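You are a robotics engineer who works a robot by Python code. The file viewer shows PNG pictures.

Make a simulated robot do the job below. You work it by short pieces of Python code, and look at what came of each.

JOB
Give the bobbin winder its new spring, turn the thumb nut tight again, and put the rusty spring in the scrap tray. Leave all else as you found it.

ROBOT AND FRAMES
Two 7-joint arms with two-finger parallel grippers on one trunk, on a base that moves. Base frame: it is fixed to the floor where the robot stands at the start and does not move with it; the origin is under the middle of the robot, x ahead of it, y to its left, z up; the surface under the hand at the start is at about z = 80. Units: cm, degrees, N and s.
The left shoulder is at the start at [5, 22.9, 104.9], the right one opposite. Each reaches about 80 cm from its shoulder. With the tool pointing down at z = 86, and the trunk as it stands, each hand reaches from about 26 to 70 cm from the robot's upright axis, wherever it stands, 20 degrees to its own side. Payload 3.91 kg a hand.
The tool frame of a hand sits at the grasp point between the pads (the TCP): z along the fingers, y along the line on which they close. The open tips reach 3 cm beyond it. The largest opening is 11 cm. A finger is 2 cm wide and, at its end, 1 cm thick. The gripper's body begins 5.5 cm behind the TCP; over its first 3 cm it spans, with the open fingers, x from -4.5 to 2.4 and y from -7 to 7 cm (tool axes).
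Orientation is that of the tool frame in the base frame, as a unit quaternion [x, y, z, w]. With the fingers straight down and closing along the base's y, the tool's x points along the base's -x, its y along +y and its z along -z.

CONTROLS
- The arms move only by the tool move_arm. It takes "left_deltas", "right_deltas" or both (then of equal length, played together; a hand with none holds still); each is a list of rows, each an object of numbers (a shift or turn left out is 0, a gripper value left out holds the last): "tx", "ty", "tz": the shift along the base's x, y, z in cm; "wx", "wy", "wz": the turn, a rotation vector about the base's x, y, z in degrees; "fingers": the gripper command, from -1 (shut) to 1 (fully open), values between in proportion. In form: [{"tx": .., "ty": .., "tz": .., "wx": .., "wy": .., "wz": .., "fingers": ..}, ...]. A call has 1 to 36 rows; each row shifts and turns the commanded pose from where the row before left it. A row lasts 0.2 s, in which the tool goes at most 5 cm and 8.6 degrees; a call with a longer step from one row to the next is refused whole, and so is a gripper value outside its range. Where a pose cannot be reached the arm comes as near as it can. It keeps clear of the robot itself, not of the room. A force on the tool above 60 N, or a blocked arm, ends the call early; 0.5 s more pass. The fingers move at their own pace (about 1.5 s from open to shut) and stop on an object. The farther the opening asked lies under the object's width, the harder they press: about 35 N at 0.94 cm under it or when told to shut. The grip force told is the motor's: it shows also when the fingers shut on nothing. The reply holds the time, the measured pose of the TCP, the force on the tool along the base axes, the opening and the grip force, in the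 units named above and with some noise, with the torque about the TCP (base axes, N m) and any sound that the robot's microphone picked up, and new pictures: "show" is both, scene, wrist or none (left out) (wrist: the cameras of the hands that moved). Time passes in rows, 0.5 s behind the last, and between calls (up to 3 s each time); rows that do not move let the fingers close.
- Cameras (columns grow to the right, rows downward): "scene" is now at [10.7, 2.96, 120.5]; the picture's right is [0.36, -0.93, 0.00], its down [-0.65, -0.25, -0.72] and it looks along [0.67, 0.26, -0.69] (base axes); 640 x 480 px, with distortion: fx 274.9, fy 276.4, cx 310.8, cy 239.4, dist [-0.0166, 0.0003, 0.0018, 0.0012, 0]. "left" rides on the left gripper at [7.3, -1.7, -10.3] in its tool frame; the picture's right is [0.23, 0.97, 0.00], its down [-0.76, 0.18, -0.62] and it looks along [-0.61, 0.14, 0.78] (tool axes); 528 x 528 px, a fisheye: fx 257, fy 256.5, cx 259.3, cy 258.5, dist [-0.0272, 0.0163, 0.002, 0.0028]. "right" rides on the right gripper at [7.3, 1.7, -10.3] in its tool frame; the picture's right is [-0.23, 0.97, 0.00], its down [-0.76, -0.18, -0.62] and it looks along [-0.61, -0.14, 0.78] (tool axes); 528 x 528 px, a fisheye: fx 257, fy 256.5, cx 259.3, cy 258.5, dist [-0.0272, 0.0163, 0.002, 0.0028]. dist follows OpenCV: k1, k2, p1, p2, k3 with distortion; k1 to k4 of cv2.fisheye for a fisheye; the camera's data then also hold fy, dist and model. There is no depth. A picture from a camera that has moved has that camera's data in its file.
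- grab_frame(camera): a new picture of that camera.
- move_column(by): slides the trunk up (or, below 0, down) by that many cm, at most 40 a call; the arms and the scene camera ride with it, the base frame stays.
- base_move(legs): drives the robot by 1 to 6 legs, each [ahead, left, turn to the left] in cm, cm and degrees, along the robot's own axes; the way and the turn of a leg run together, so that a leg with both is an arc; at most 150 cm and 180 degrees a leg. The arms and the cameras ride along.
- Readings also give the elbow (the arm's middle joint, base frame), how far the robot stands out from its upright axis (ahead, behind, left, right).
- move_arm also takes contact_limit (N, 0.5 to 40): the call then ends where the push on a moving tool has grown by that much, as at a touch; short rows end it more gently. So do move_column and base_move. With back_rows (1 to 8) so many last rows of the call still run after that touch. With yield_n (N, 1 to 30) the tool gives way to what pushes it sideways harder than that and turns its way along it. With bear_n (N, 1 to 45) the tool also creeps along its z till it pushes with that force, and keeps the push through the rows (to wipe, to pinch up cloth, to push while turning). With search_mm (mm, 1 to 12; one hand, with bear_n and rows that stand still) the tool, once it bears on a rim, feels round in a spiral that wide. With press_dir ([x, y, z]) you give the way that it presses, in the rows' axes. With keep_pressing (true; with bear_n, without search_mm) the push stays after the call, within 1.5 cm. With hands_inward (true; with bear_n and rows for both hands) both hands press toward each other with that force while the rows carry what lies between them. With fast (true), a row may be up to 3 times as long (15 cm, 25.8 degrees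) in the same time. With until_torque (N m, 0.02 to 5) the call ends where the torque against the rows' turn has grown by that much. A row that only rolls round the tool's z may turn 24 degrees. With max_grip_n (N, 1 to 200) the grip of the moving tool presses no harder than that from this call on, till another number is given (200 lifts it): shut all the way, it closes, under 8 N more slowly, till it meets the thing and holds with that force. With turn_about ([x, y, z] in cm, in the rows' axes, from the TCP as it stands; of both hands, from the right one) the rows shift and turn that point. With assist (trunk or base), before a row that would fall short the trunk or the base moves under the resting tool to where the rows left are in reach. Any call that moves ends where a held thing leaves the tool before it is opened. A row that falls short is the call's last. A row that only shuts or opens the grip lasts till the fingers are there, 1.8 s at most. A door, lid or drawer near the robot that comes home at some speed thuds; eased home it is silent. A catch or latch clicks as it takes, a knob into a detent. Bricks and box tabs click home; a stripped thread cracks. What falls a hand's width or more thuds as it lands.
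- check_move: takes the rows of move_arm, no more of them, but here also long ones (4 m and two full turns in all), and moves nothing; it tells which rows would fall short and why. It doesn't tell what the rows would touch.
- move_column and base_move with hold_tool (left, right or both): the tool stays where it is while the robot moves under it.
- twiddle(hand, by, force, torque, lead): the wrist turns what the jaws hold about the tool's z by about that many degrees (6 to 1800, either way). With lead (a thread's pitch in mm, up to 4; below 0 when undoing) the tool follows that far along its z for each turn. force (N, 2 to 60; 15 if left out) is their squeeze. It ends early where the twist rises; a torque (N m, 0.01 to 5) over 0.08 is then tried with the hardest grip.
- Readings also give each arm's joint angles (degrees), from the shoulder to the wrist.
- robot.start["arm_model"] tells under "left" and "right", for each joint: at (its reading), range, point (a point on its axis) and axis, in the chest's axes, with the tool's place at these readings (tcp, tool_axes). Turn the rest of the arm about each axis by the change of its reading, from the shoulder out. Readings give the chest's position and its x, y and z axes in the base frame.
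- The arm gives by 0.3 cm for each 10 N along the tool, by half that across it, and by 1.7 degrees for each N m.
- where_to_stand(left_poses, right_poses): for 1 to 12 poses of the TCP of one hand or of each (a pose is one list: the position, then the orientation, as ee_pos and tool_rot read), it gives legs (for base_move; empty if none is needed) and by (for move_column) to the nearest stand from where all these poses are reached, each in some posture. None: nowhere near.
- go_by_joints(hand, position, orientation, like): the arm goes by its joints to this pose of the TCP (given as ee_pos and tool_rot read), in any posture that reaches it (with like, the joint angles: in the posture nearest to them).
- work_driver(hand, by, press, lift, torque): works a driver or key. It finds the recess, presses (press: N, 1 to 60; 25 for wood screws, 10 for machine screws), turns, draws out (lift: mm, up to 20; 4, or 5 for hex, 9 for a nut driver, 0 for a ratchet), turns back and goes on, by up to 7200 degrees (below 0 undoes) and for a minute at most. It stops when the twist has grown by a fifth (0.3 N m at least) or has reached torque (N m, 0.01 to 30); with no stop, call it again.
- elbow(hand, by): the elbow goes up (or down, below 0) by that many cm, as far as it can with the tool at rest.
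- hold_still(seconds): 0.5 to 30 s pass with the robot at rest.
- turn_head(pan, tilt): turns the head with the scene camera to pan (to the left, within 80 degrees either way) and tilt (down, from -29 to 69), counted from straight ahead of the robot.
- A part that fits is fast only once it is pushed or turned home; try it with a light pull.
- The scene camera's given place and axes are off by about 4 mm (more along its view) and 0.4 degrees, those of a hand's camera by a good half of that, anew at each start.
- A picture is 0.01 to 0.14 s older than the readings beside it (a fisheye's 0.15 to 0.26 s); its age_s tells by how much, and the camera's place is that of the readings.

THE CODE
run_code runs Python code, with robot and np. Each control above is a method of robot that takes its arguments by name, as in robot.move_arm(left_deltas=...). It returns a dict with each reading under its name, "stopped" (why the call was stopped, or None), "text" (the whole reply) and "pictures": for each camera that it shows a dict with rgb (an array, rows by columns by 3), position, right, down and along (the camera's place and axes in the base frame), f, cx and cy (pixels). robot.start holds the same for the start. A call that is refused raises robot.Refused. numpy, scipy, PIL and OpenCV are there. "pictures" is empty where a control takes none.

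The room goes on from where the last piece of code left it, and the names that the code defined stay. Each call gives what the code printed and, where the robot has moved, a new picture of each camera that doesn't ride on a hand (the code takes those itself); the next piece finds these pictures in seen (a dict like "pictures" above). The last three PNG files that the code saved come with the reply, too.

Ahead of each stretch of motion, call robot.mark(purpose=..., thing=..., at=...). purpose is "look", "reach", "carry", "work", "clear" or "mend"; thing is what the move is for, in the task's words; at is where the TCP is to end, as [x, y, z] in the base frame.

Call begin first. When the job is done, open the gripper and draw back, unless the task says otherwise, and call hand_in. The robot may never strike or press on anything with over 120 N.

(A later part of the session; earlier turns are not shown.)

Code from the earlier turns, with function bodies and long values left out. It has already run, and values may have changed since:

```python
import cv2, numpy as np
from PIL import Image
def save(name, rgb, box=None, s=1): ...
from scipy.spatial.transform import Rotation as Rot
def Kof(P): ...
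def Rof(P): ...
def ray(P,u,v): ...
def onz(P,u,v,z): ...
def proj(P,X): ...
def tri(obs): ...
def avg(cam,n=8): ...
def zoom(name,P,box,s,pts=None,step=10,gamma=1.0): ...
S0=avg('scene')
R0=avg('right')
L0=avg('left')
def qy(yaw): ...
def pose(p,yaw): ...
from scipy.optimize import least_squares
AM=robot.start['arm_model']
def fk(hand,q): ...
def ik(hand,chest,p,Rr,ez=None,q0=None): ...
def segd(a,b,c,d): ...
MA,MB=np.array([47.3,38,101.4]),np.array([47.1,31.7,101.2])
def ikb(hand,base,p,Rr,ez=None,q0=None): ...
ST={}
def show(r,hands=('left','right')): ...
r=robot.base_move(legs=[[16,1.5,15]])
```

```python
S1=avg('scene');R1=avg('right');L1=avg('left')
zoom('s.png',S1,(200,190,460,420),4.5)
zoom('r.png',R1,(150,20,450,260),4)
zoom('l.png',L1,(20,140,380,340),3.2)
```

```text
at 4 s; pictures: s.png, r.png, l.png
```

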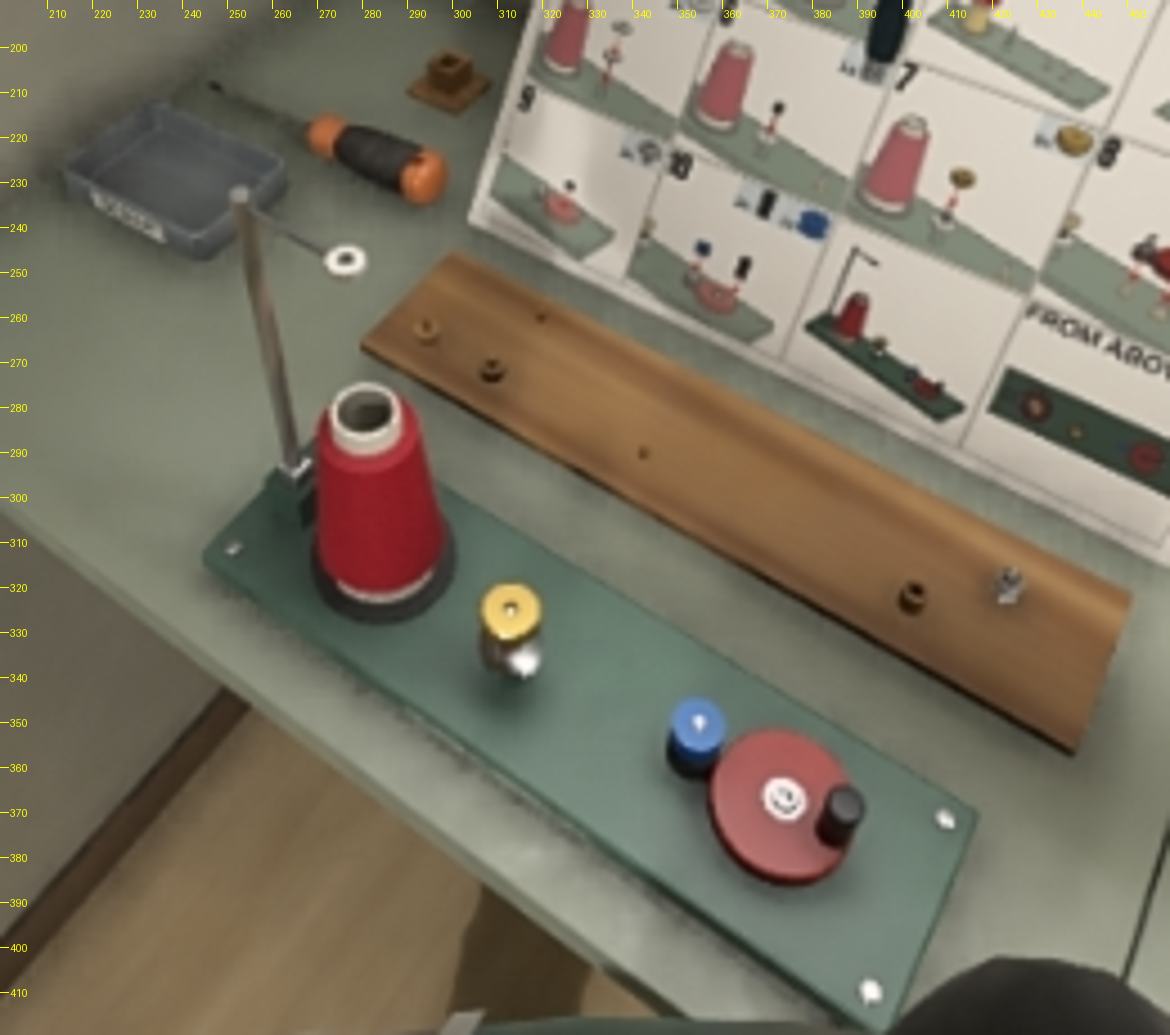

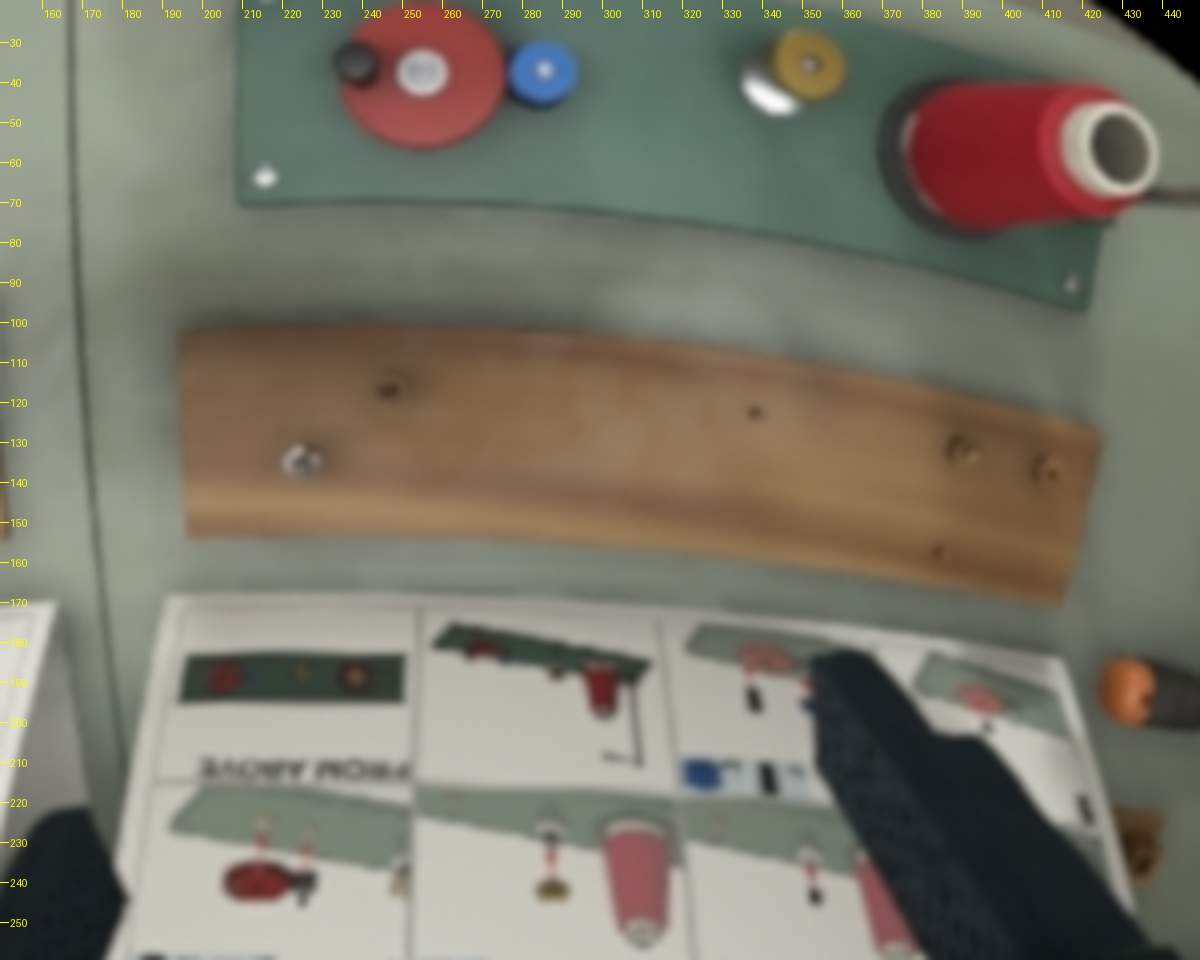

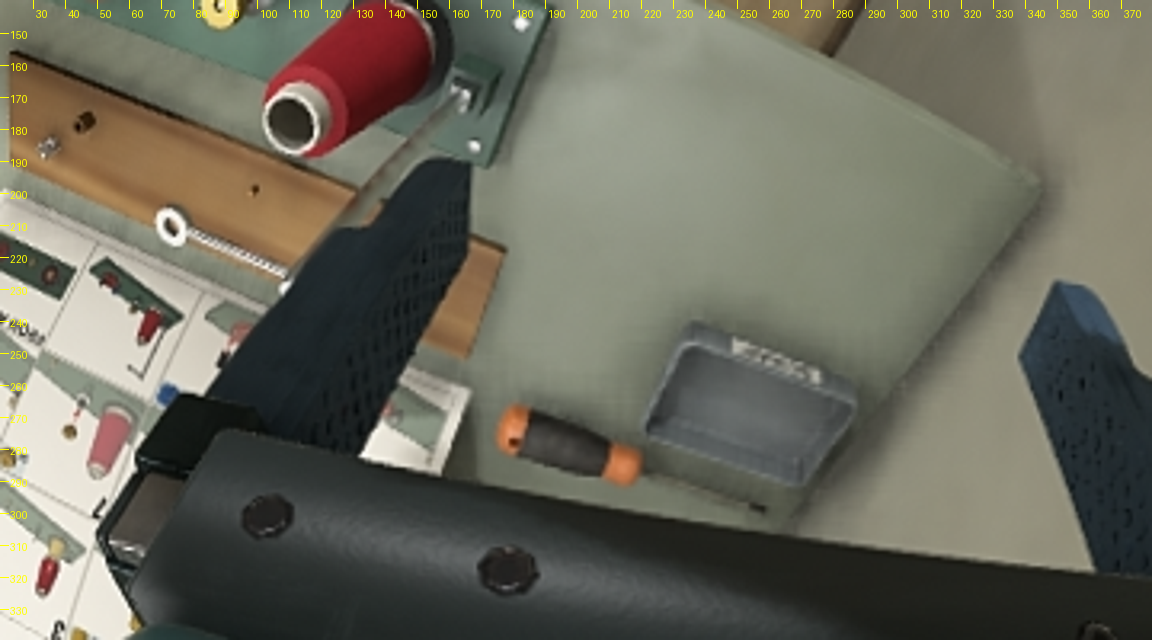

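```python
zoom('l.png',L1,(15,90,135,200),9)
print('nut',tri([(S0,272.4,221.8),(R0,496,127),(S1,313,324.7),(R1,351.8,35.4)]),tri([(R0,496,127),(R1,351.8,35.4)]),tri([(R0,496,127),(R1,351.8,35.4),(L1,88.5,141)]))
print('eye',tri([(S0,222,138),(S1,276.3,247),(L1,73,210)]))
print('cone',tri([(S0,232.6,184),(S1,280.7,280.5),(L1,111,177),(R1,429.5,56.5)]))
print('spring',tri([(S0,371.8,211),(R0,358,242),(S1,423.8,319.3),(R1,224.7,134.3),(L1,34.5,185)]))
print('tray NR',tri([(S0,188,183),(S1,242.5,243),(L1,235,247)]))
print('tray NL',tri([(S1,213.5,227.5),(L1,287,266)]))
print('tray FL',tri([(S0,171,162),(S1,233.5,212),(L1,271,291.5)]))
print('tray FR',tri([(S1,263,225),(L1,221,275)]))
print(onz(L1,345,196,80),onz(L1,270,298,80))
```

```text
nut (array([45.83, 24.26, 86.65]), [0.19, 0.12, 0.25, 0.27]) (array([45.83, 24.53, 86.6 ]), [0.05, 0.05]) (array([45.99, 24.47, 86.82]), [0.21, 0.15, 0.31])
eye (array([ 47.26,  32.56, 101.2 ]), [0.23, 0.19, 0.36])
cone (array([47.13, 32.57, 92.42]), [0.2, 0.26, 0.28, 0.29])
spring (array([62.69,  7.7 , 81.41]), [0.08, 0.28, 0.29, 0.25, 0.4])
tray NR (array([56.94, 54.88, 81.79]), [0.09, 0.46, 0.53])
tray NL (array([56.22, 65.93, 82.15]), [0.4, 0.4])
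tray FL (array([64.58, 67.06, 81.68]), [0.13, 0.24, 0.35])
tray FR (array([65.16, 55.27, 81.97]), [0.22, 0.22])
[38.87 67.96 80.  ] [68.58 69.   80.  ]
at 4 s; pictures: l.png
```

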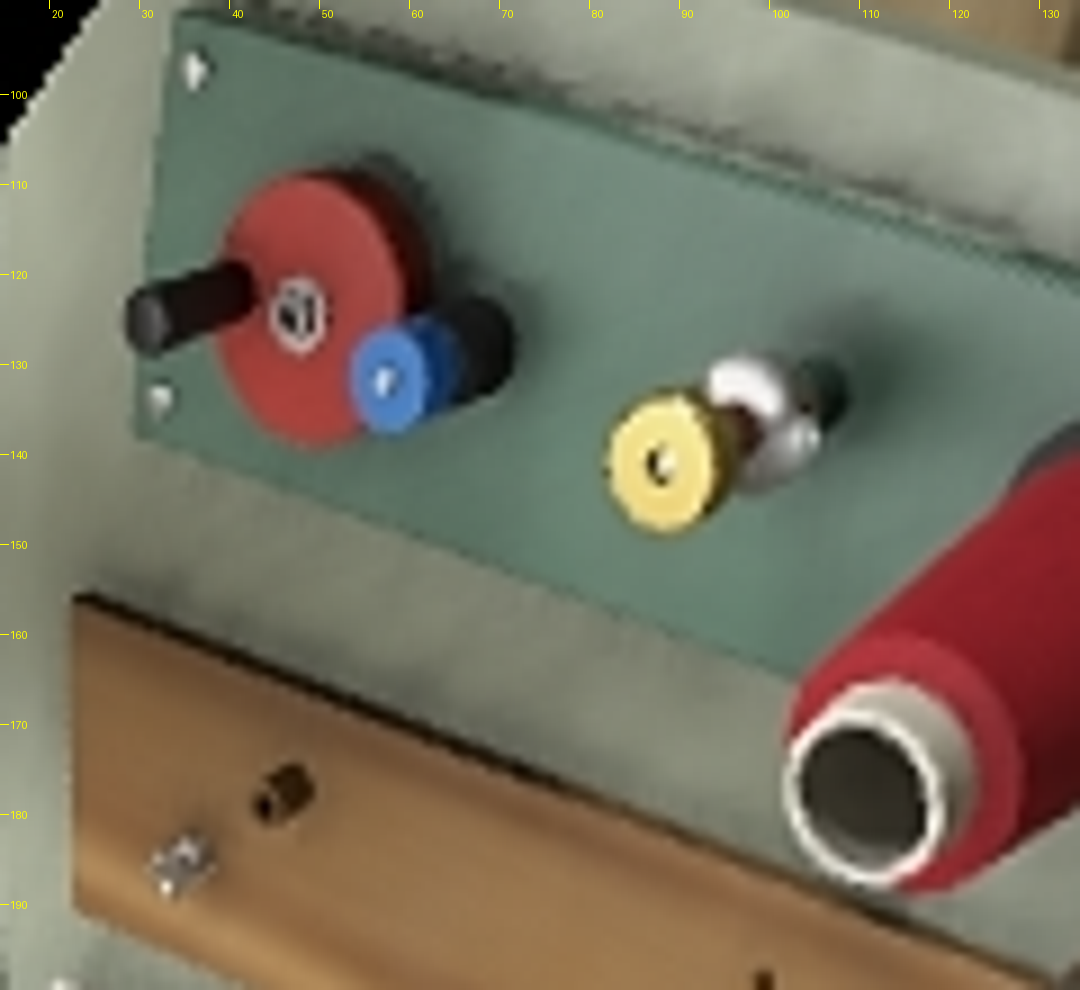

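```python
def state(n=3):
    rs=[robot.grab_frame(camera='scene') for _ in range(n)]
    return rs
_r=robot.grab_frame(camera='scene'); print(_r.keys())
def cur(hand): return np.array(ST[hand+'_ee_pos'],float), Rot.from_quat(ST[hand+'_tool_rot'])
def fw(w): return float(np.clip(w/11*2-1,-1,1))
def rows(hand,p1,R1=None,via=(),w=None,n=None,vmax=3.5,wmax=7,start=None):
    p0,R0_=start if start is not None else cur(hand)
    if R1 is None: R1=R0_
    C=np.array([p0,*via,p1],float); rv=(R1*R0_.inv()).as_rotvec(degrees=True)
    def bez(t):
        c=C.copy()
        while len(c)>1: c=c[:-1]*(1-t)+c[1:]*t
        return c[0]
    for N in ([n] if n else range(2,37)):
        t=np.linspace(0,1,N+1); s=t*t*(3-2*t)
        P=np.array([bez(x) for x in s]); d=np.diff(P,axis=0); ds=np.diff(s)
        if np.linalg.norm(d,axis=1).max()<=vmax and ds.max()*np.linalg.norm(rv)<=wmax: break
    out=[]
    for i in range(N):
        o=dict(zip(['tx','ty','tz','wx','wy','wz'],map(float,[*d[i],*(rv*ds[i])])))
        if w is not None: o['fingers']=fw(w)
        out.append(o)
    return out
rr=rows('right',[45.9,24.4,93.0],qy(60),via=[[47,22,104]],w=4.0)
print(len(rr)); c=robot.check_move(right_deltas=rr); print(c['text'])
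```

```text
dict_keys(['stopped', 'text', 'taken', 'pictures'])
13
every row is in reach
at 4 s; pictures: scene
```

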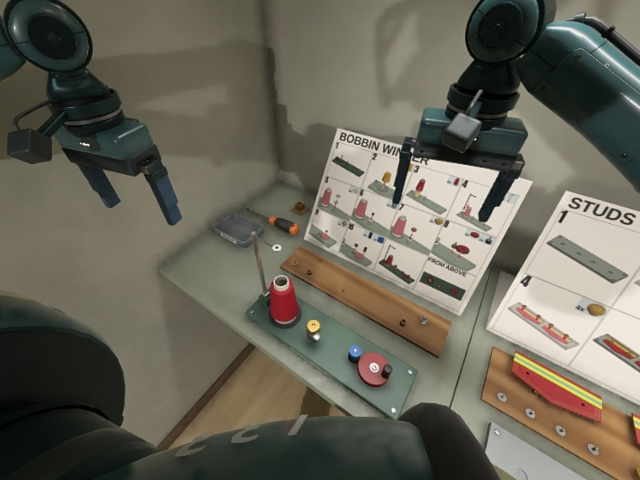

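```python
robot.mark(purpose='reach',thing='thumb nut',at=[45.9,24.4,88.9])
rr=rows('right',[45.9,24.4,91.5],qy(60),via=[[47,22,104]],w=4.0)
r=robot.move_arm(right_deltas=rr); show(r)
S2=avg('scene');R2=avg('right');L2=avg('left')
zoom('r.png',R2,(150,110,370,300),5,pts=[[45.9,24.4,86.7]])
zoom('l.png',L2,(0,60,220,260),5,pts=[[45.9,24.4,86.7]])
```

```text
t: 6.9
left_ee_pos: [36.5, 49.06, 111.36]
left_tool_rot: [-0.13, 0.991, 0.0, 0.0]
left_contact_force: [0.3, -0.1, 0.5]
left_torque: [-0.05, -0.01, 0.0]
left_gripper_width: 10.97
left_finger_force: 0.1
left_joint angles: [5.9, 107.7, 8.8, 120.0, 112.7, -93.5, 31.2]
left_elbow: [6.85, 55.48, 127.98]
right_ee_pos: [45.98, 24.49, 91.55]
right_tool_rot: [-0.497, 0.868, -0.001, -0.002]
right_contact_force: [0.8, 0.1, 0.6]
right_torque: [-0.04, -0.02, 0.0]
right_gripper_width: 4.06
right_finger_force: 0.1
right_joint angles: [79.7, -5.9, -93.1, 86.9, 79.9, -87.5, 48.6]
right_elbow: [53.52, -4.23, 112.58]
right joints allow a turn about the tool's z of: [130.0, -220.0]
trunk travel left (down, up): [-39.8, 10.5]
robot x, y, heading: [14.93, 3.49, 15.0]
stands out: [41.3, 29.5, 59.4, 29.5]
chest position: [15.17, 3.49, 117.83]
chest axes: [[0.9658, 0.2594, 0.0], [-0.2594, 0.9658, 0.0001], [0.0, -0.0001, 1.0]]
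head pan, tilt: [20.8, 43.8]
at 7 s; pictures: scene, r.png, l.png
```

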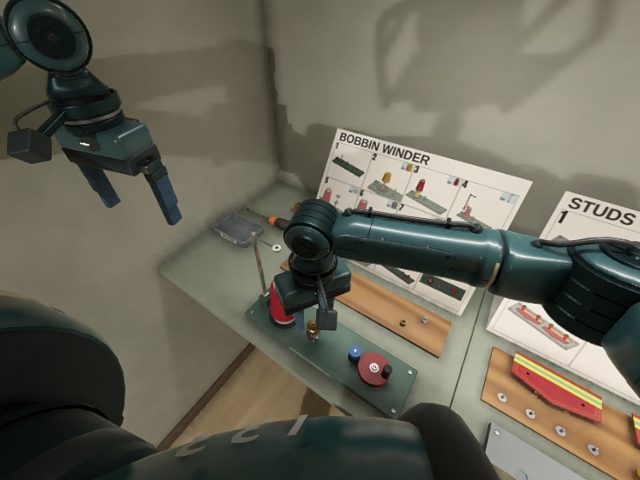

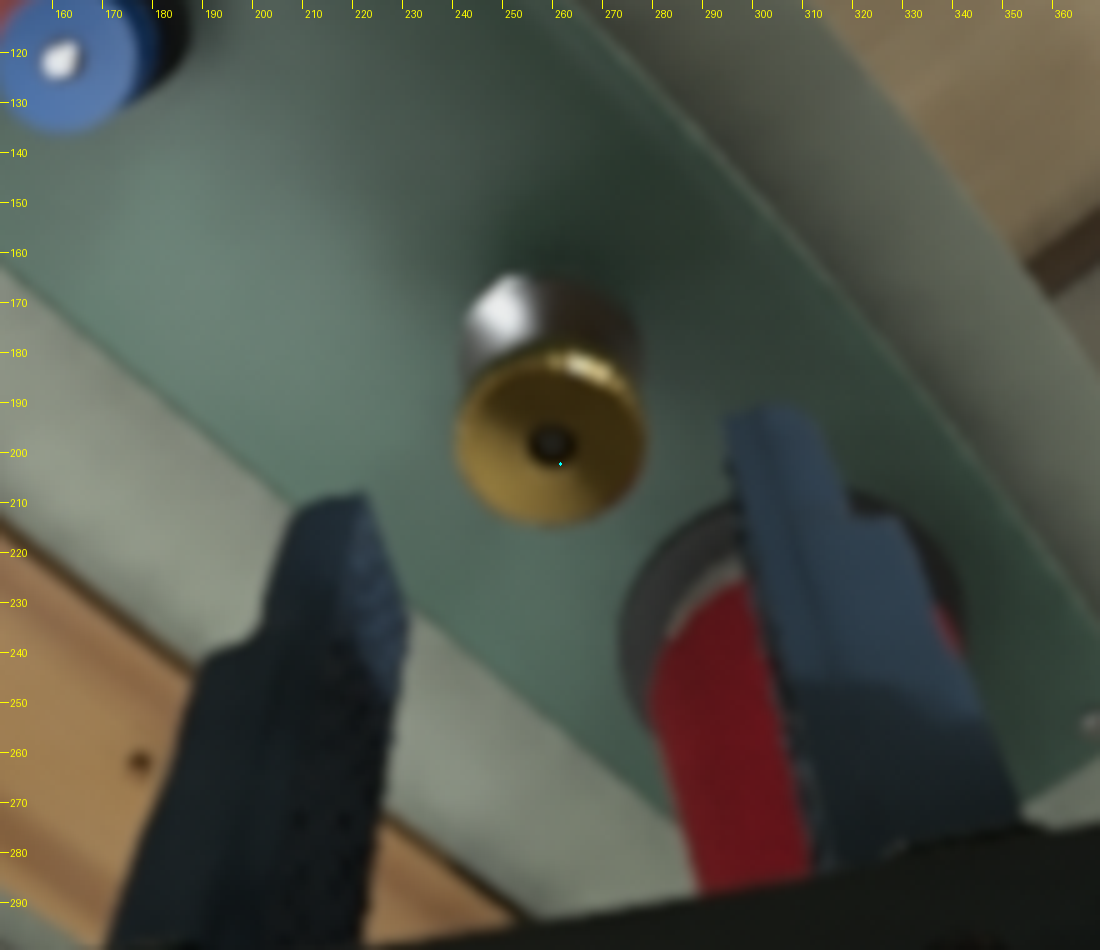

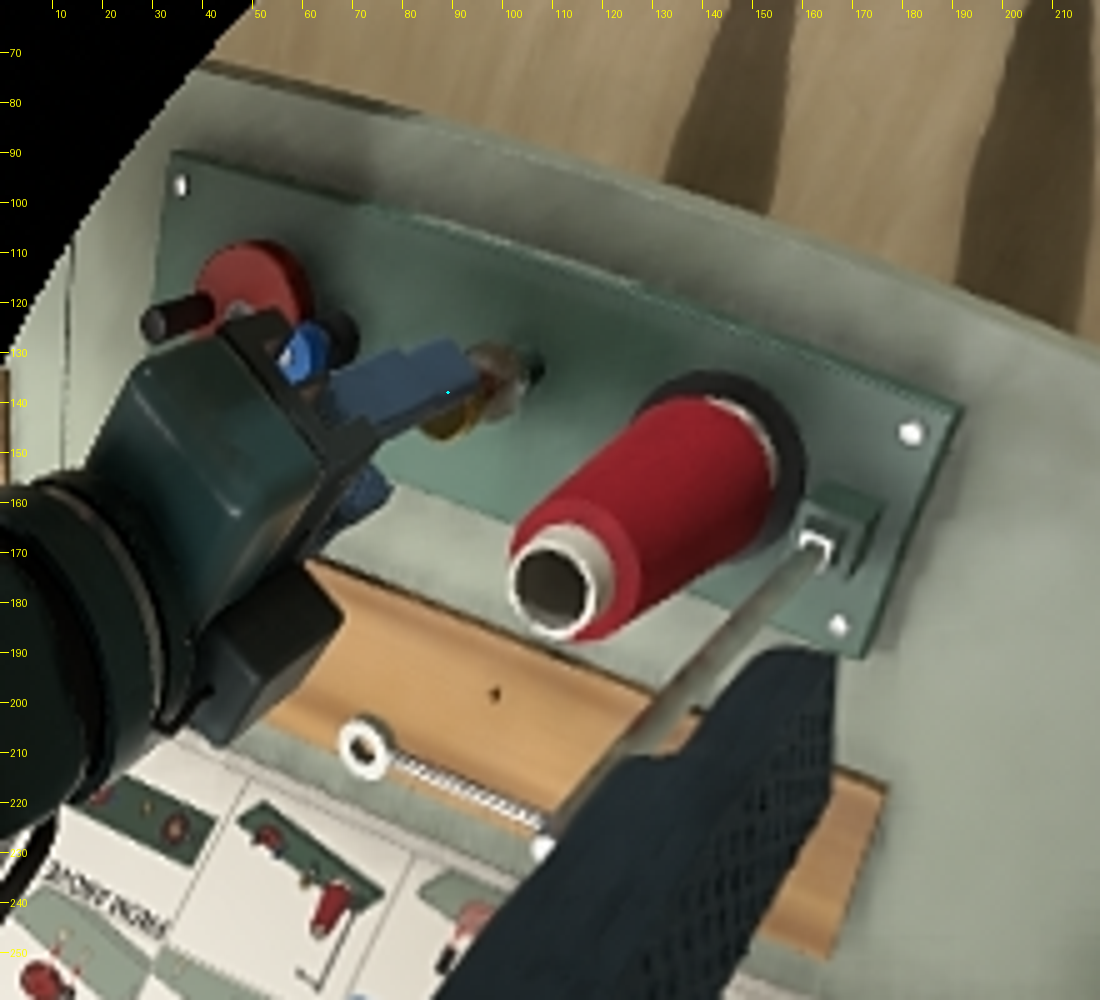

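```python
TC={'right':dict(position=np.array([7.3,1.7,-10.3])),'left':dict(position=np.array([7.3,-1.7,-10.3]))}
for h,P in (('right',R2),('left',L2)):
    p,Rr=cur(h)
    print(h,Rr.inv().apply(P['position']-p),[Rr.inv().apply(P[k]).round(4).tolist() for k in('right','down','along')])
for h,P in (('right',R0),('left',L0)):
    p,Rr=np.array(robot.start[h+'_ee_pos']),Rot.from_quat(robot.start[h+'_tool_rot'])
    print(h,Rr.inv().apply(P['position']-p),[Rr.inv().apply(P[k]).round(4).tolist() for k in('right','down','along')])
def toolcam(h,P):
    s=1 if h=='right' else -1
    Q=dict(P); Q['position']=np.array([7.28,1.7*s,-10.3])
    Q['right']=np.array([-.2275*s,.9738,0]);Q['down']=np.array([-.7613,-.1779*s,-.6234]);Q['along']=np.array([-.6071,-.1418*s,.7819]); return Q
def tips(w): return [[x,y*w/2,3] for y in(-1,1) for x in (1,-1)]
print(proj(toolcam('right',R2),tips(4.03)),proj(toolcam('right',R0),tips(11)),proj(toolcam('left',L0),tips(11)))
a=zoom(None,toolcam('right',R0),(140,200,200,270),8,tips(11),gamma=.6);b=zoom(None,toolcam('right',R0),(335,170,395,240),8,tips(11),gamma=.6)
c=zoom(None,toolcam('left',L0),(125,175,185,245),8,tips(11),gamma=.6);d=zoom(None,toolcam('left',L1),(325,215,385,285),8,tips(11),gamma=.6)
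def grid(name,ims,nc=2):
    w=max(i.width for i in ims);h=max(i.height for i in ims); G=Image.new('RGB',(w*nc,h*((len(ims)+nc-1)//nc)))
    for k,i in enumerate(ims): G.paste(i,(k%nc*w,k//nc*h))
    G.save(name)
grid('g.png',[a,b,c,d])
zoom('r.png',toolcam('right',R2),(195,155,325,255),9,tips(4.03),gamma=.6)
save('r2.png',R2['rgb'],None,2)
```

```text
right [  7.33   1.53 -10.27] [[-0.2233, 0.9747, 0.0004], [-0.7615, -0.1741, -0.6243], [-0.6085, -0.1398, 0.7813]]
left [  7.32  -1.78 -10.19] [[0.2284, 0.9736, 0.0008], [-0.7603, 0.1789, -0.6245], [-0.6081, 0.1421, 0.7811]]
right [  7.27   1.62 -10.29] [[-0.2257, 0.9743, 0.0019], [-0.7616, -0.1752, -0.624], [-0.6075, -0.1423, 0.7814]]
left [  7.23  -1.78 -10.33] [[0.2267, 0.974, 0.0009], [-0.7614, 0.1778, -0.6234], [-0.6074, 0.1406, 0.7819]]
[[221.91 209.93]
 [231.55 237.31]
 [289.93 195.66]
 [295.41 224.87]] [[169.9  222.87]
 [181.86 247.85]
 [348.64 185.71]
 [350.31 215.17]] [[169.96 185.71]
 [168.29 215.17]
 [348.7  222.87]
 [336.74 247.85]]
at 7 s; pictures: g.png, r.png, r2.png
```

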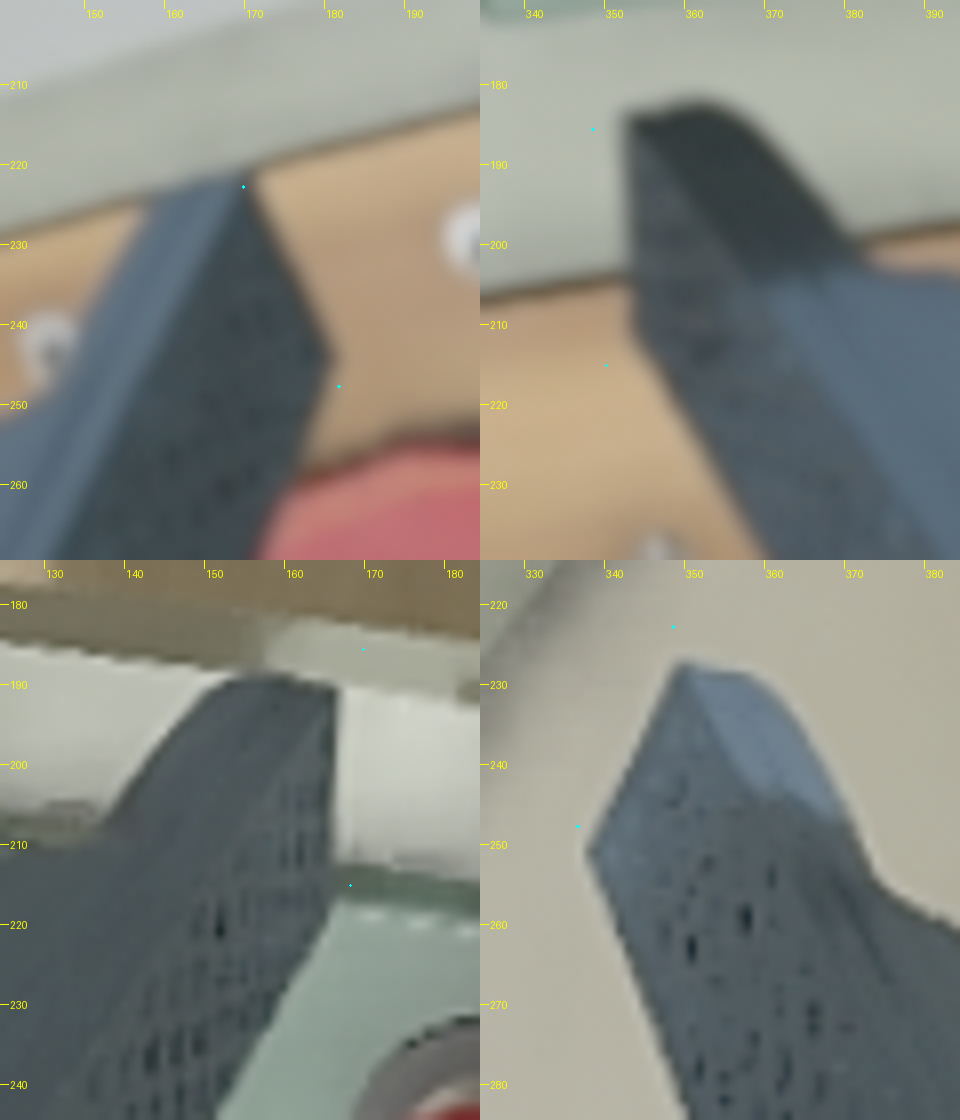

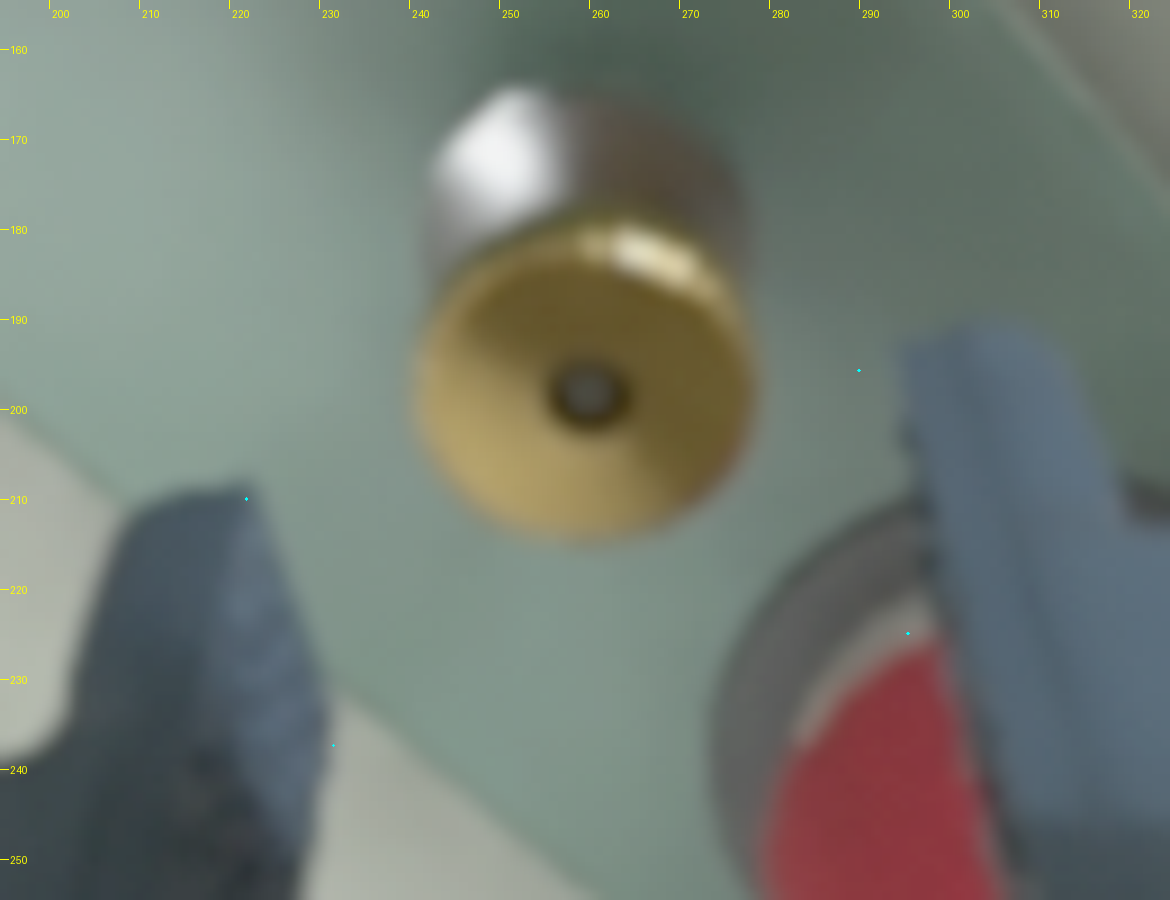

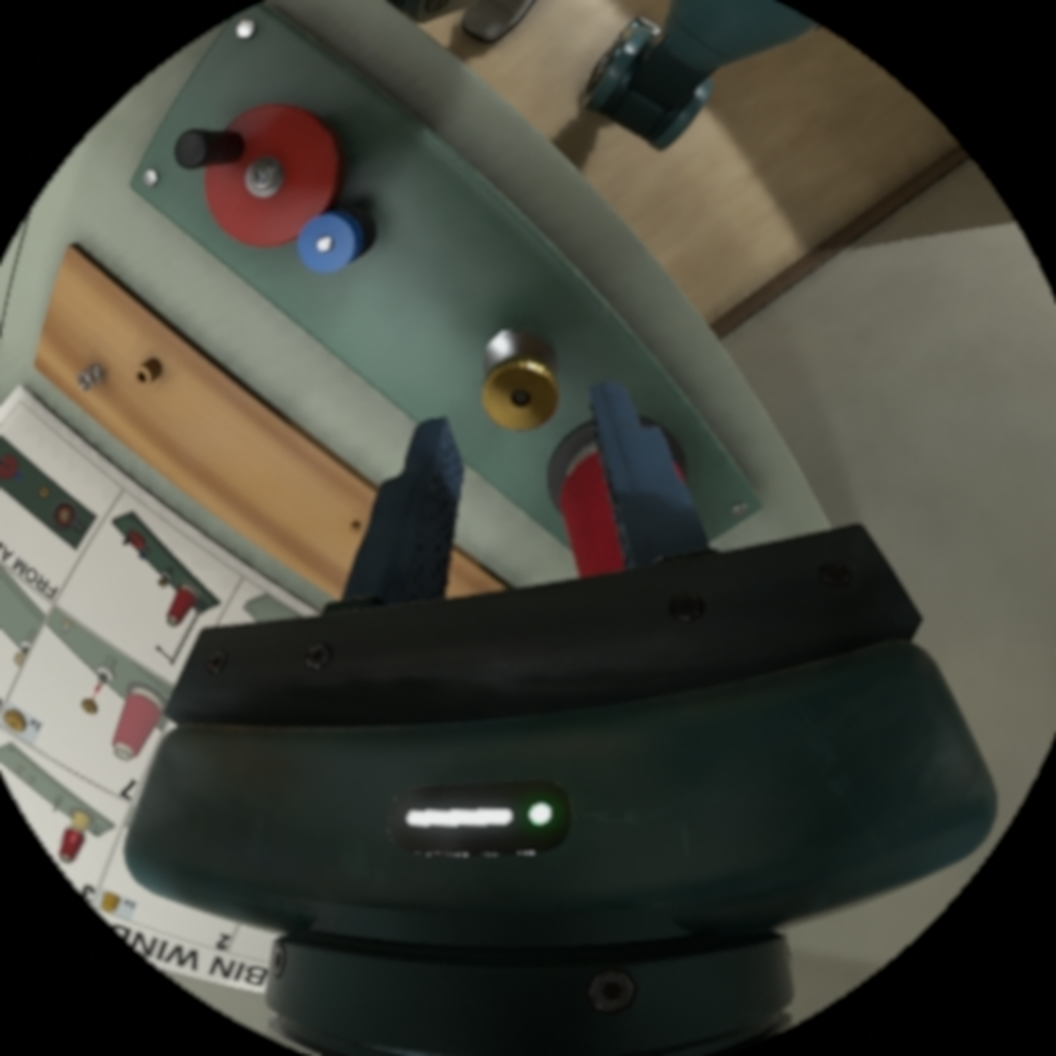

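```python
V={'S0':S0,'R0':R0,'L0':L0,'S1':S1,'R1':R1,'L1':L1,'R2':R2}
OB={'nut':dict(S0=(272.4,221.8),R0=(496,127),S1=(313,324.7),R1=(351.8,35.4),L1=(88.1,141),R2=(260,198.7)),
'bobbin':dict(S0=(315.8,235.3),R0=(431.3,132.5),L0=(77,247.3),S1=(354.8,350),R1=(285.7,36.7),L1=(57.5,131.8),R2=(162,121.7)),
'wheel':dict(S0=(335.5,246.5),R0=(393,130),L0=(62.5,236.6),S1=(373.8,367),R1=(255,37.5),L1=(47.7,124.4),R2=(131.3,88.3)),
'crank':dict(S0=(347.4,239.7),R0=(386,137.5),L0=(43.5,244),S1=(387.5,368),R1=(238.5,34.5),L1=(31,125),R2=(95,74.7)),
'sNR':dict(S0=(359.2,275),R0=(335.6,99),L0=(38,205.5),S1=(393,409.7),L1=(36,97),R2=(122.3,14.5)),
'sFR':dict(S0=(367.6,246.7),R0=(343.8,163),S1=(409.6,371.3),R1=(215.6,63.7),L1=(32.2,133.7),R2=(75.2,88.3)),
'sNL':dict(S0=(208,233.5),L0=(242,238),S1=(251.5,311.3),L1=(182.3,146.6)),
'sFL':dict(R1=(417.3,90.5),L1=(167.7,185),R2=(369.7,254)),
'peg':dict(S0=(295,204.2),R0=(460,205),S1=(342.4,290.2),R1=(338.2,122.5),L1=(99,198.8),R2=(177.5,261.9)),
'spring':dict(S0=(371.8,211),R0=(358,242),S1=(423.8,319.3),R1=(224.7,134.3),L1=(34.7,185.6),R2=(45.3,188)),
'eye':dict(S0=(222,138),S1=(276.3,247),L1=(73,210)),
'cone':dict(S0=(232.6,184),S1=(280.7,280.5),L1=(110.3,178.3),R1=(429.5,56.5))}
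FO=[('R',11,1,-1,(170.6,220.3)),('R',11,-1,-1,(181.8,244.2)),('R',11,1,1,(352,183)),('R',11,-1,1,(353.3,211)),
('R',4.03,1,-1,(222.6,207.3)),('R',4.03,-1,-1,(231.7,233.5)),('R',4.03,1,1,(294,192.8)),
('L',11,1,-1,(167,190.3)),('L',11,-1,-1,(166,217.8)),('L',11,1,1,(349.3,226.7)),('L',11,-1,1,(337.6,250.7))]
def adj(P,d):
    Q=dict(P); R=Rof(P); Q['position']=np.array(P['position'])+R@d[:3]
    R=R@Rot.from_rotvec(d[3:],degrees=True).as_matrix(); Q['right'],Q['down'],Q['along']=R.T; return Q
def bundle():
    global CAL,LM,FG
    names=list(OB); vs=list(V)
    X0=np.array([tri([(V[v],*p) for v,p in OB[n].items()])[0] for n in names])
    def un(x): return dict(zip('SRL',x[:18].reshape(3,6))),x[18:21],x[21:21+X0.size].reshape(-1,3),x[21+X0.size:].reshape(-1,6)
    def f(x):
        C,fg,X,D=un(x); r=[]
        for v,d in zip(vs,D):
            P=adj(adj(V[v],C[v[0]]),d); idx=[i for i,n in enumerate(names) if v in OB[n]]
            r+=list(((proj(P,X[idx])-np.array([OB[names[i]][v] for i in idx]))/0.5).ravel())
            r+=list(d/np.array([.04]*3+[.08]*3))
        for c,w,sx,sy,uv in FO:
            P=adj(toolcam('right' if c=='R' else 'left',R0),C[c])
            r+=list((proj(P,[sx*fg[0],sy*(w/2+fg[1]),fg[2]])[0]-uv)/0.4)
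        r+=list(C['S']/np.array([.4,.4,.6,.4,.4,.4]))+list(C['R']/.25)+list(C['L']/.25)+list((fg-[1,0,3])/[.1,.15,.08])
        return np.array(r)
    s=least_squares(f,np.r_[np.zeros(18),1,0,3,X0.ravel(),np.zeros(6*len(vs))],loss='soft_l1',f_scale=1.5)
    CAL,FG,X,D=un(s.x); LM=dict(zip(names,X))
    sd=un(np.sqrt(np.diag(np.linalg.inv(s.jac.T@s.jac))))
    print(CAL,FG,np.sqrt(np.mean(s.fun**2)))
    for n,x,e in zip(names,X,sd[2]): print(n,x,e)
    return D
D=bundle(); print(D)
def cal(P,c): return adj(P,CAL[c])
def ring(c,r,n=24): return np.array([[c[0]+r*np.cos(a),c[1]+r*np.sin(a),c[2]] for a in np.linspace(0,2*np.pi,n,endpoint=False)])
N=LM['nut']
pts=np.vstack([ring(N,1.2),ring(N-[0,0,.7],1.2),ring(N-[0,0,2.5],1.25)])
grid('g.png',[zoom(None,cal(S0,'S'),(252,210,297,255),12,pts),zoom(None,cal(R0,'R'),(457,98,511,152),10,pts),zoom(None,cal(L1,'L'),(72,115,117,160),12,pts),zoom(None,cal(R2,'R'),(230,160,290,220),9,pts,gamma=.7)])
```

```text
{'S': array([-0.12, -0.32,  0.17, -0.1 ,  0.12,  0.43]), 'R': array([-0.08,  0.1 ,  0.01, -0.43, -0.1 , -0.09]), 'L': array([ 0.05, -0.13,  0.03,  0.35,  0.01,  0.12])} [0.95 0.09 3.  ] 8.359071409263244
nut [46.09 24.29 86.61] [0.06 0.06 0.13]
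bobbin [47.29 15.88 84.65] [0.06 0.05 0.13]
wheel [47.34 11.82 83.  ] [0.07 0.05 0.13]
crank [47.37  9.72 85.5 ] [0.06 0.05 0.13]
sNR [43.57  6.14 81.33] [0.07 0.06 0.14]
sFR [51.15  6.16 81.25] [0.08 0.06 0.15]
sNL [43.37 38.72 81.24] [0.11 0.07 0.18]
sFL [50.64 38.89 80.72] [0.35 0.36 0.55]
peg [59.75 25.5  80.78] [0.11 0.08 0.15]
spring [62.9   7.6  81.26] [0.11 0.07 0.16]
eye [ 47.25  32.51 101.35] [0.09 0.07 0.12]
cone [47.25 32.52 92.5 ] [0.07 0.07 0.13]
[[-0.   -0.   -0.   -0.    0.    0.01]
 [ 0.    0.02  0.   -0.04  0.01  0.01]
 [ 0.01 -0.01  0.01  0.01  0.04  0.02]
 [ 0.   -0.    0.    0.    0.    0.  ]
 [-0.02 -0.02 -0.01  0.05 -0.01 -0.13]
 [ 0.    0.   -0.01  0.02 -0.02 -0.05]
 [ 0.01  0.01  0.01 -0.06 -0.03  0.08]]
at 7 s; pictures: g.png
```

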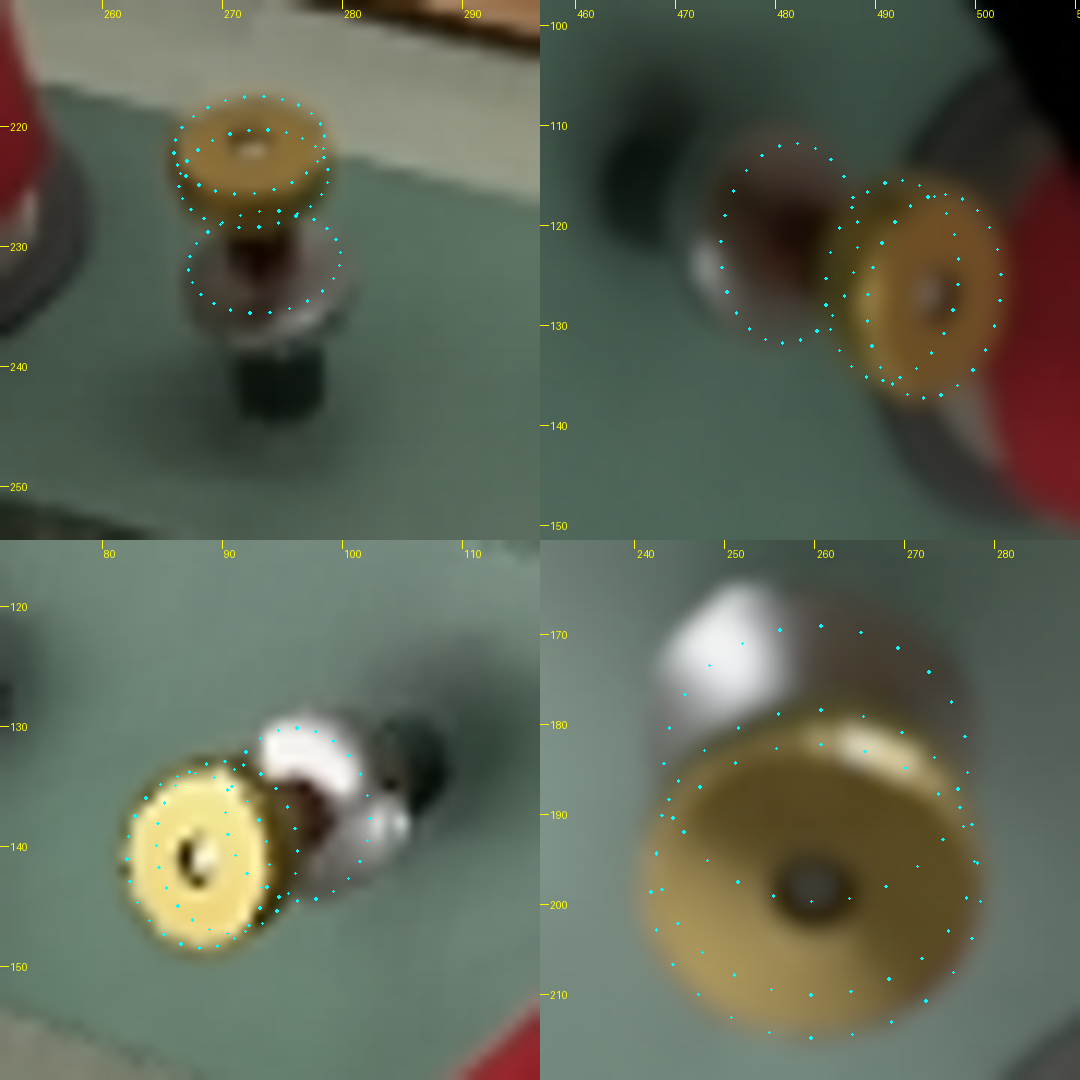

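```python
OB['sNL']['R2']=OB['sFL'].pop('R2'); D=bundle(); N=LM['nut']
def brief(r,h):
    ST.update({k:v for k,v in r.items() if k!='pictures'})
    o='left' if h=='right' else 'right'
    print('\n'.join(l for l in r['text'].split('\n') if not l.startswith((o,'trunk','robot x','stands','chest axes','head'))))
robot.mark(purpose='reach',thing='thumb nut',at=[float(N[0]),float(N[1]),88.5])
CMD={'right':(np.array([45.9,24.4,91.5]),qy(60))}
rr=rows('right',[N[0],N[1],88.5],qy(60),w=3.3,vmax=1.5,start=(np.array([45.97,24.46,91.53]),qy(60)))
r=robot.move_arm(right_deltas=rr); brief(r,'right')
R3=avg('right')
p,Rr=cur('right')
zoom('r.png',cal(R3,'R'),(195,165,325,275),8,np.vstack([ring(N,1.25),[p[0],p[1],N[2]]]),gamma=.6)
```

```text
{'S': array([-0.08, -0.33,  0.15, -0.11,  0.08,  0.46]), 'R': array([-0.09,  0.11,  0.02, -0.35, -0.07, -0.11]), 'L': array([ 0.05, -0.15,  0.04,  0.25, -0.03,  0.15])} [0.95 0.09 3.  ] 0.3792256258695114
nut [46.07 24.29 86.62] [0.06 0.06 0.13]
bobbin [47.28 15.89 84.66] [0.06 0.05 0.13]
wheel [47.33 11.83 83.01] [0.07 0.05 0.13]
crank [47.36  9.73 85.5 ] [0.06 0.05 0.13]
sNR [43.56  6.14 81.34] [0.07 0.06 0.14]
sFR [51.14  6.16 81.26] [0.08 0.06 0.15]
sNL [43.34 38.72 81.32] [0.08 0.07 0.14]
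sFL [51.03 38.72 81.14] [0.11 0.09 0.2 ]
peg [59.73 25.5  80.78] [0.1  0.08 0.15]
spring [62.89  7.61 81.26] [0.11 0.07 0.16]
eye [ 47.24  32.5  101.37] [0.09 0.07 0.12]
cone [47.25 32.52 92.53] [0.07 0.07 0.13]
t: 7.8
right_ee_pos: [45.96, 24.21, 88.42]
right_tool_rot: [-0.502, 0.865, -0.002, -0.002]
right_contact_force: [0.3, -0.5, -0.7]
right_torque: [-0.01, 0.0, 0.03]
right_gripper_width: 3.38
right_finger_force: 0.0
right_joint angles: [76.7, -5.8, -95.7, 85.6, 77.2, -84.9, 47.4]
right_elbow: [53.54, -4.66, 110.77]
right joints allow a turn about the tool's z of: [140.0, -220.0]
chest position: [15.18, 3.5, 117.83]
at 8 s; pictures: scene, r.png
```

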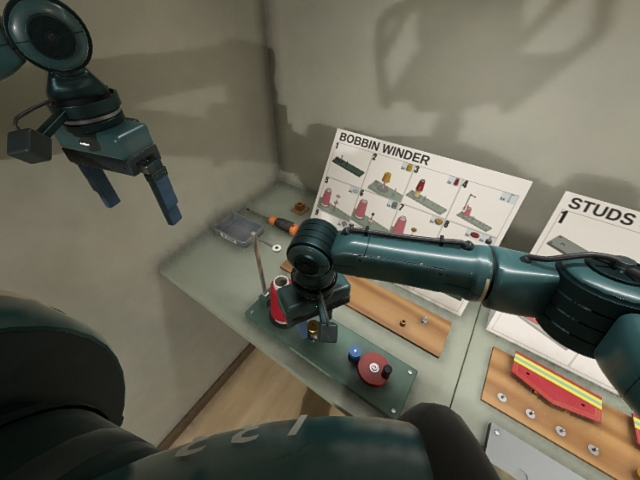

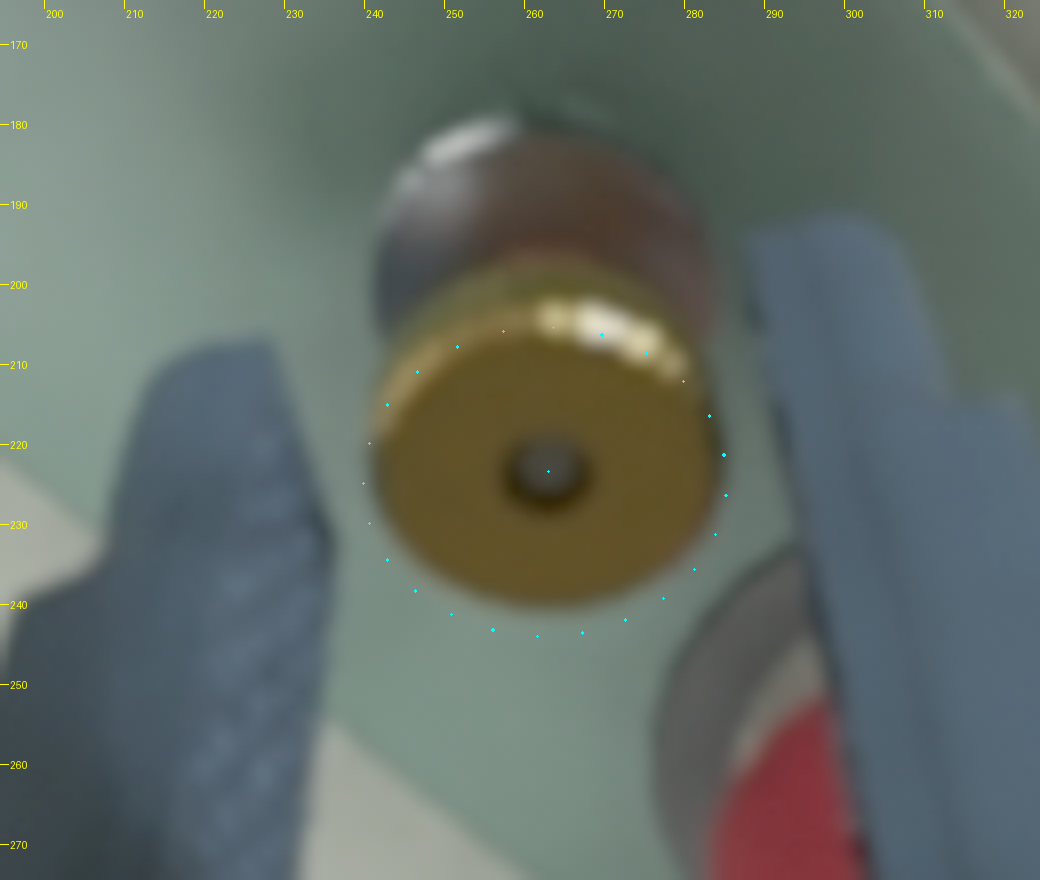

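```python
robot.mark(purpose='work',thing='thumb nut',at=[46.0,24.25,88.5])
r=robot.twiddle(hand='right',by=-90,force=25,torque=0.6,lead=-0.8); brief(r,'right')
R4=avg('right',4)
p,Rr=cur('right')
zoom('r.png',cal(R4,'R'),(195,165,325,275),8,np.vstack([ring(N,1.25),[p[0],p[1],N[2]]]),gamma=.6)
```

```text
t: 12.4
right_ee_pos: [45.91, 24.33, 88.5]
right_tool_rot: [0.966, -0.26, -0.001, 0.001]
right_contact_force: [0.0, -0.2, 0.2]
right_mean force: [0.29, -0.24, 0.14]
right_torque: [0.01, -0.01, 0.02]
right_gripper_width: 3.78
right_finger_force: 0.0
right_joint angles: [74.8, -5.6, -93.9, 85.8, 75.2, -86.6, -42.6]
right_elbow: [53.07, -4.37, 109.79]
chest position: [15.17, 3.5, 117.86]
fingers rolled: -90.0
strokes: 2
at 12 s; pictures: scene, r.png
```

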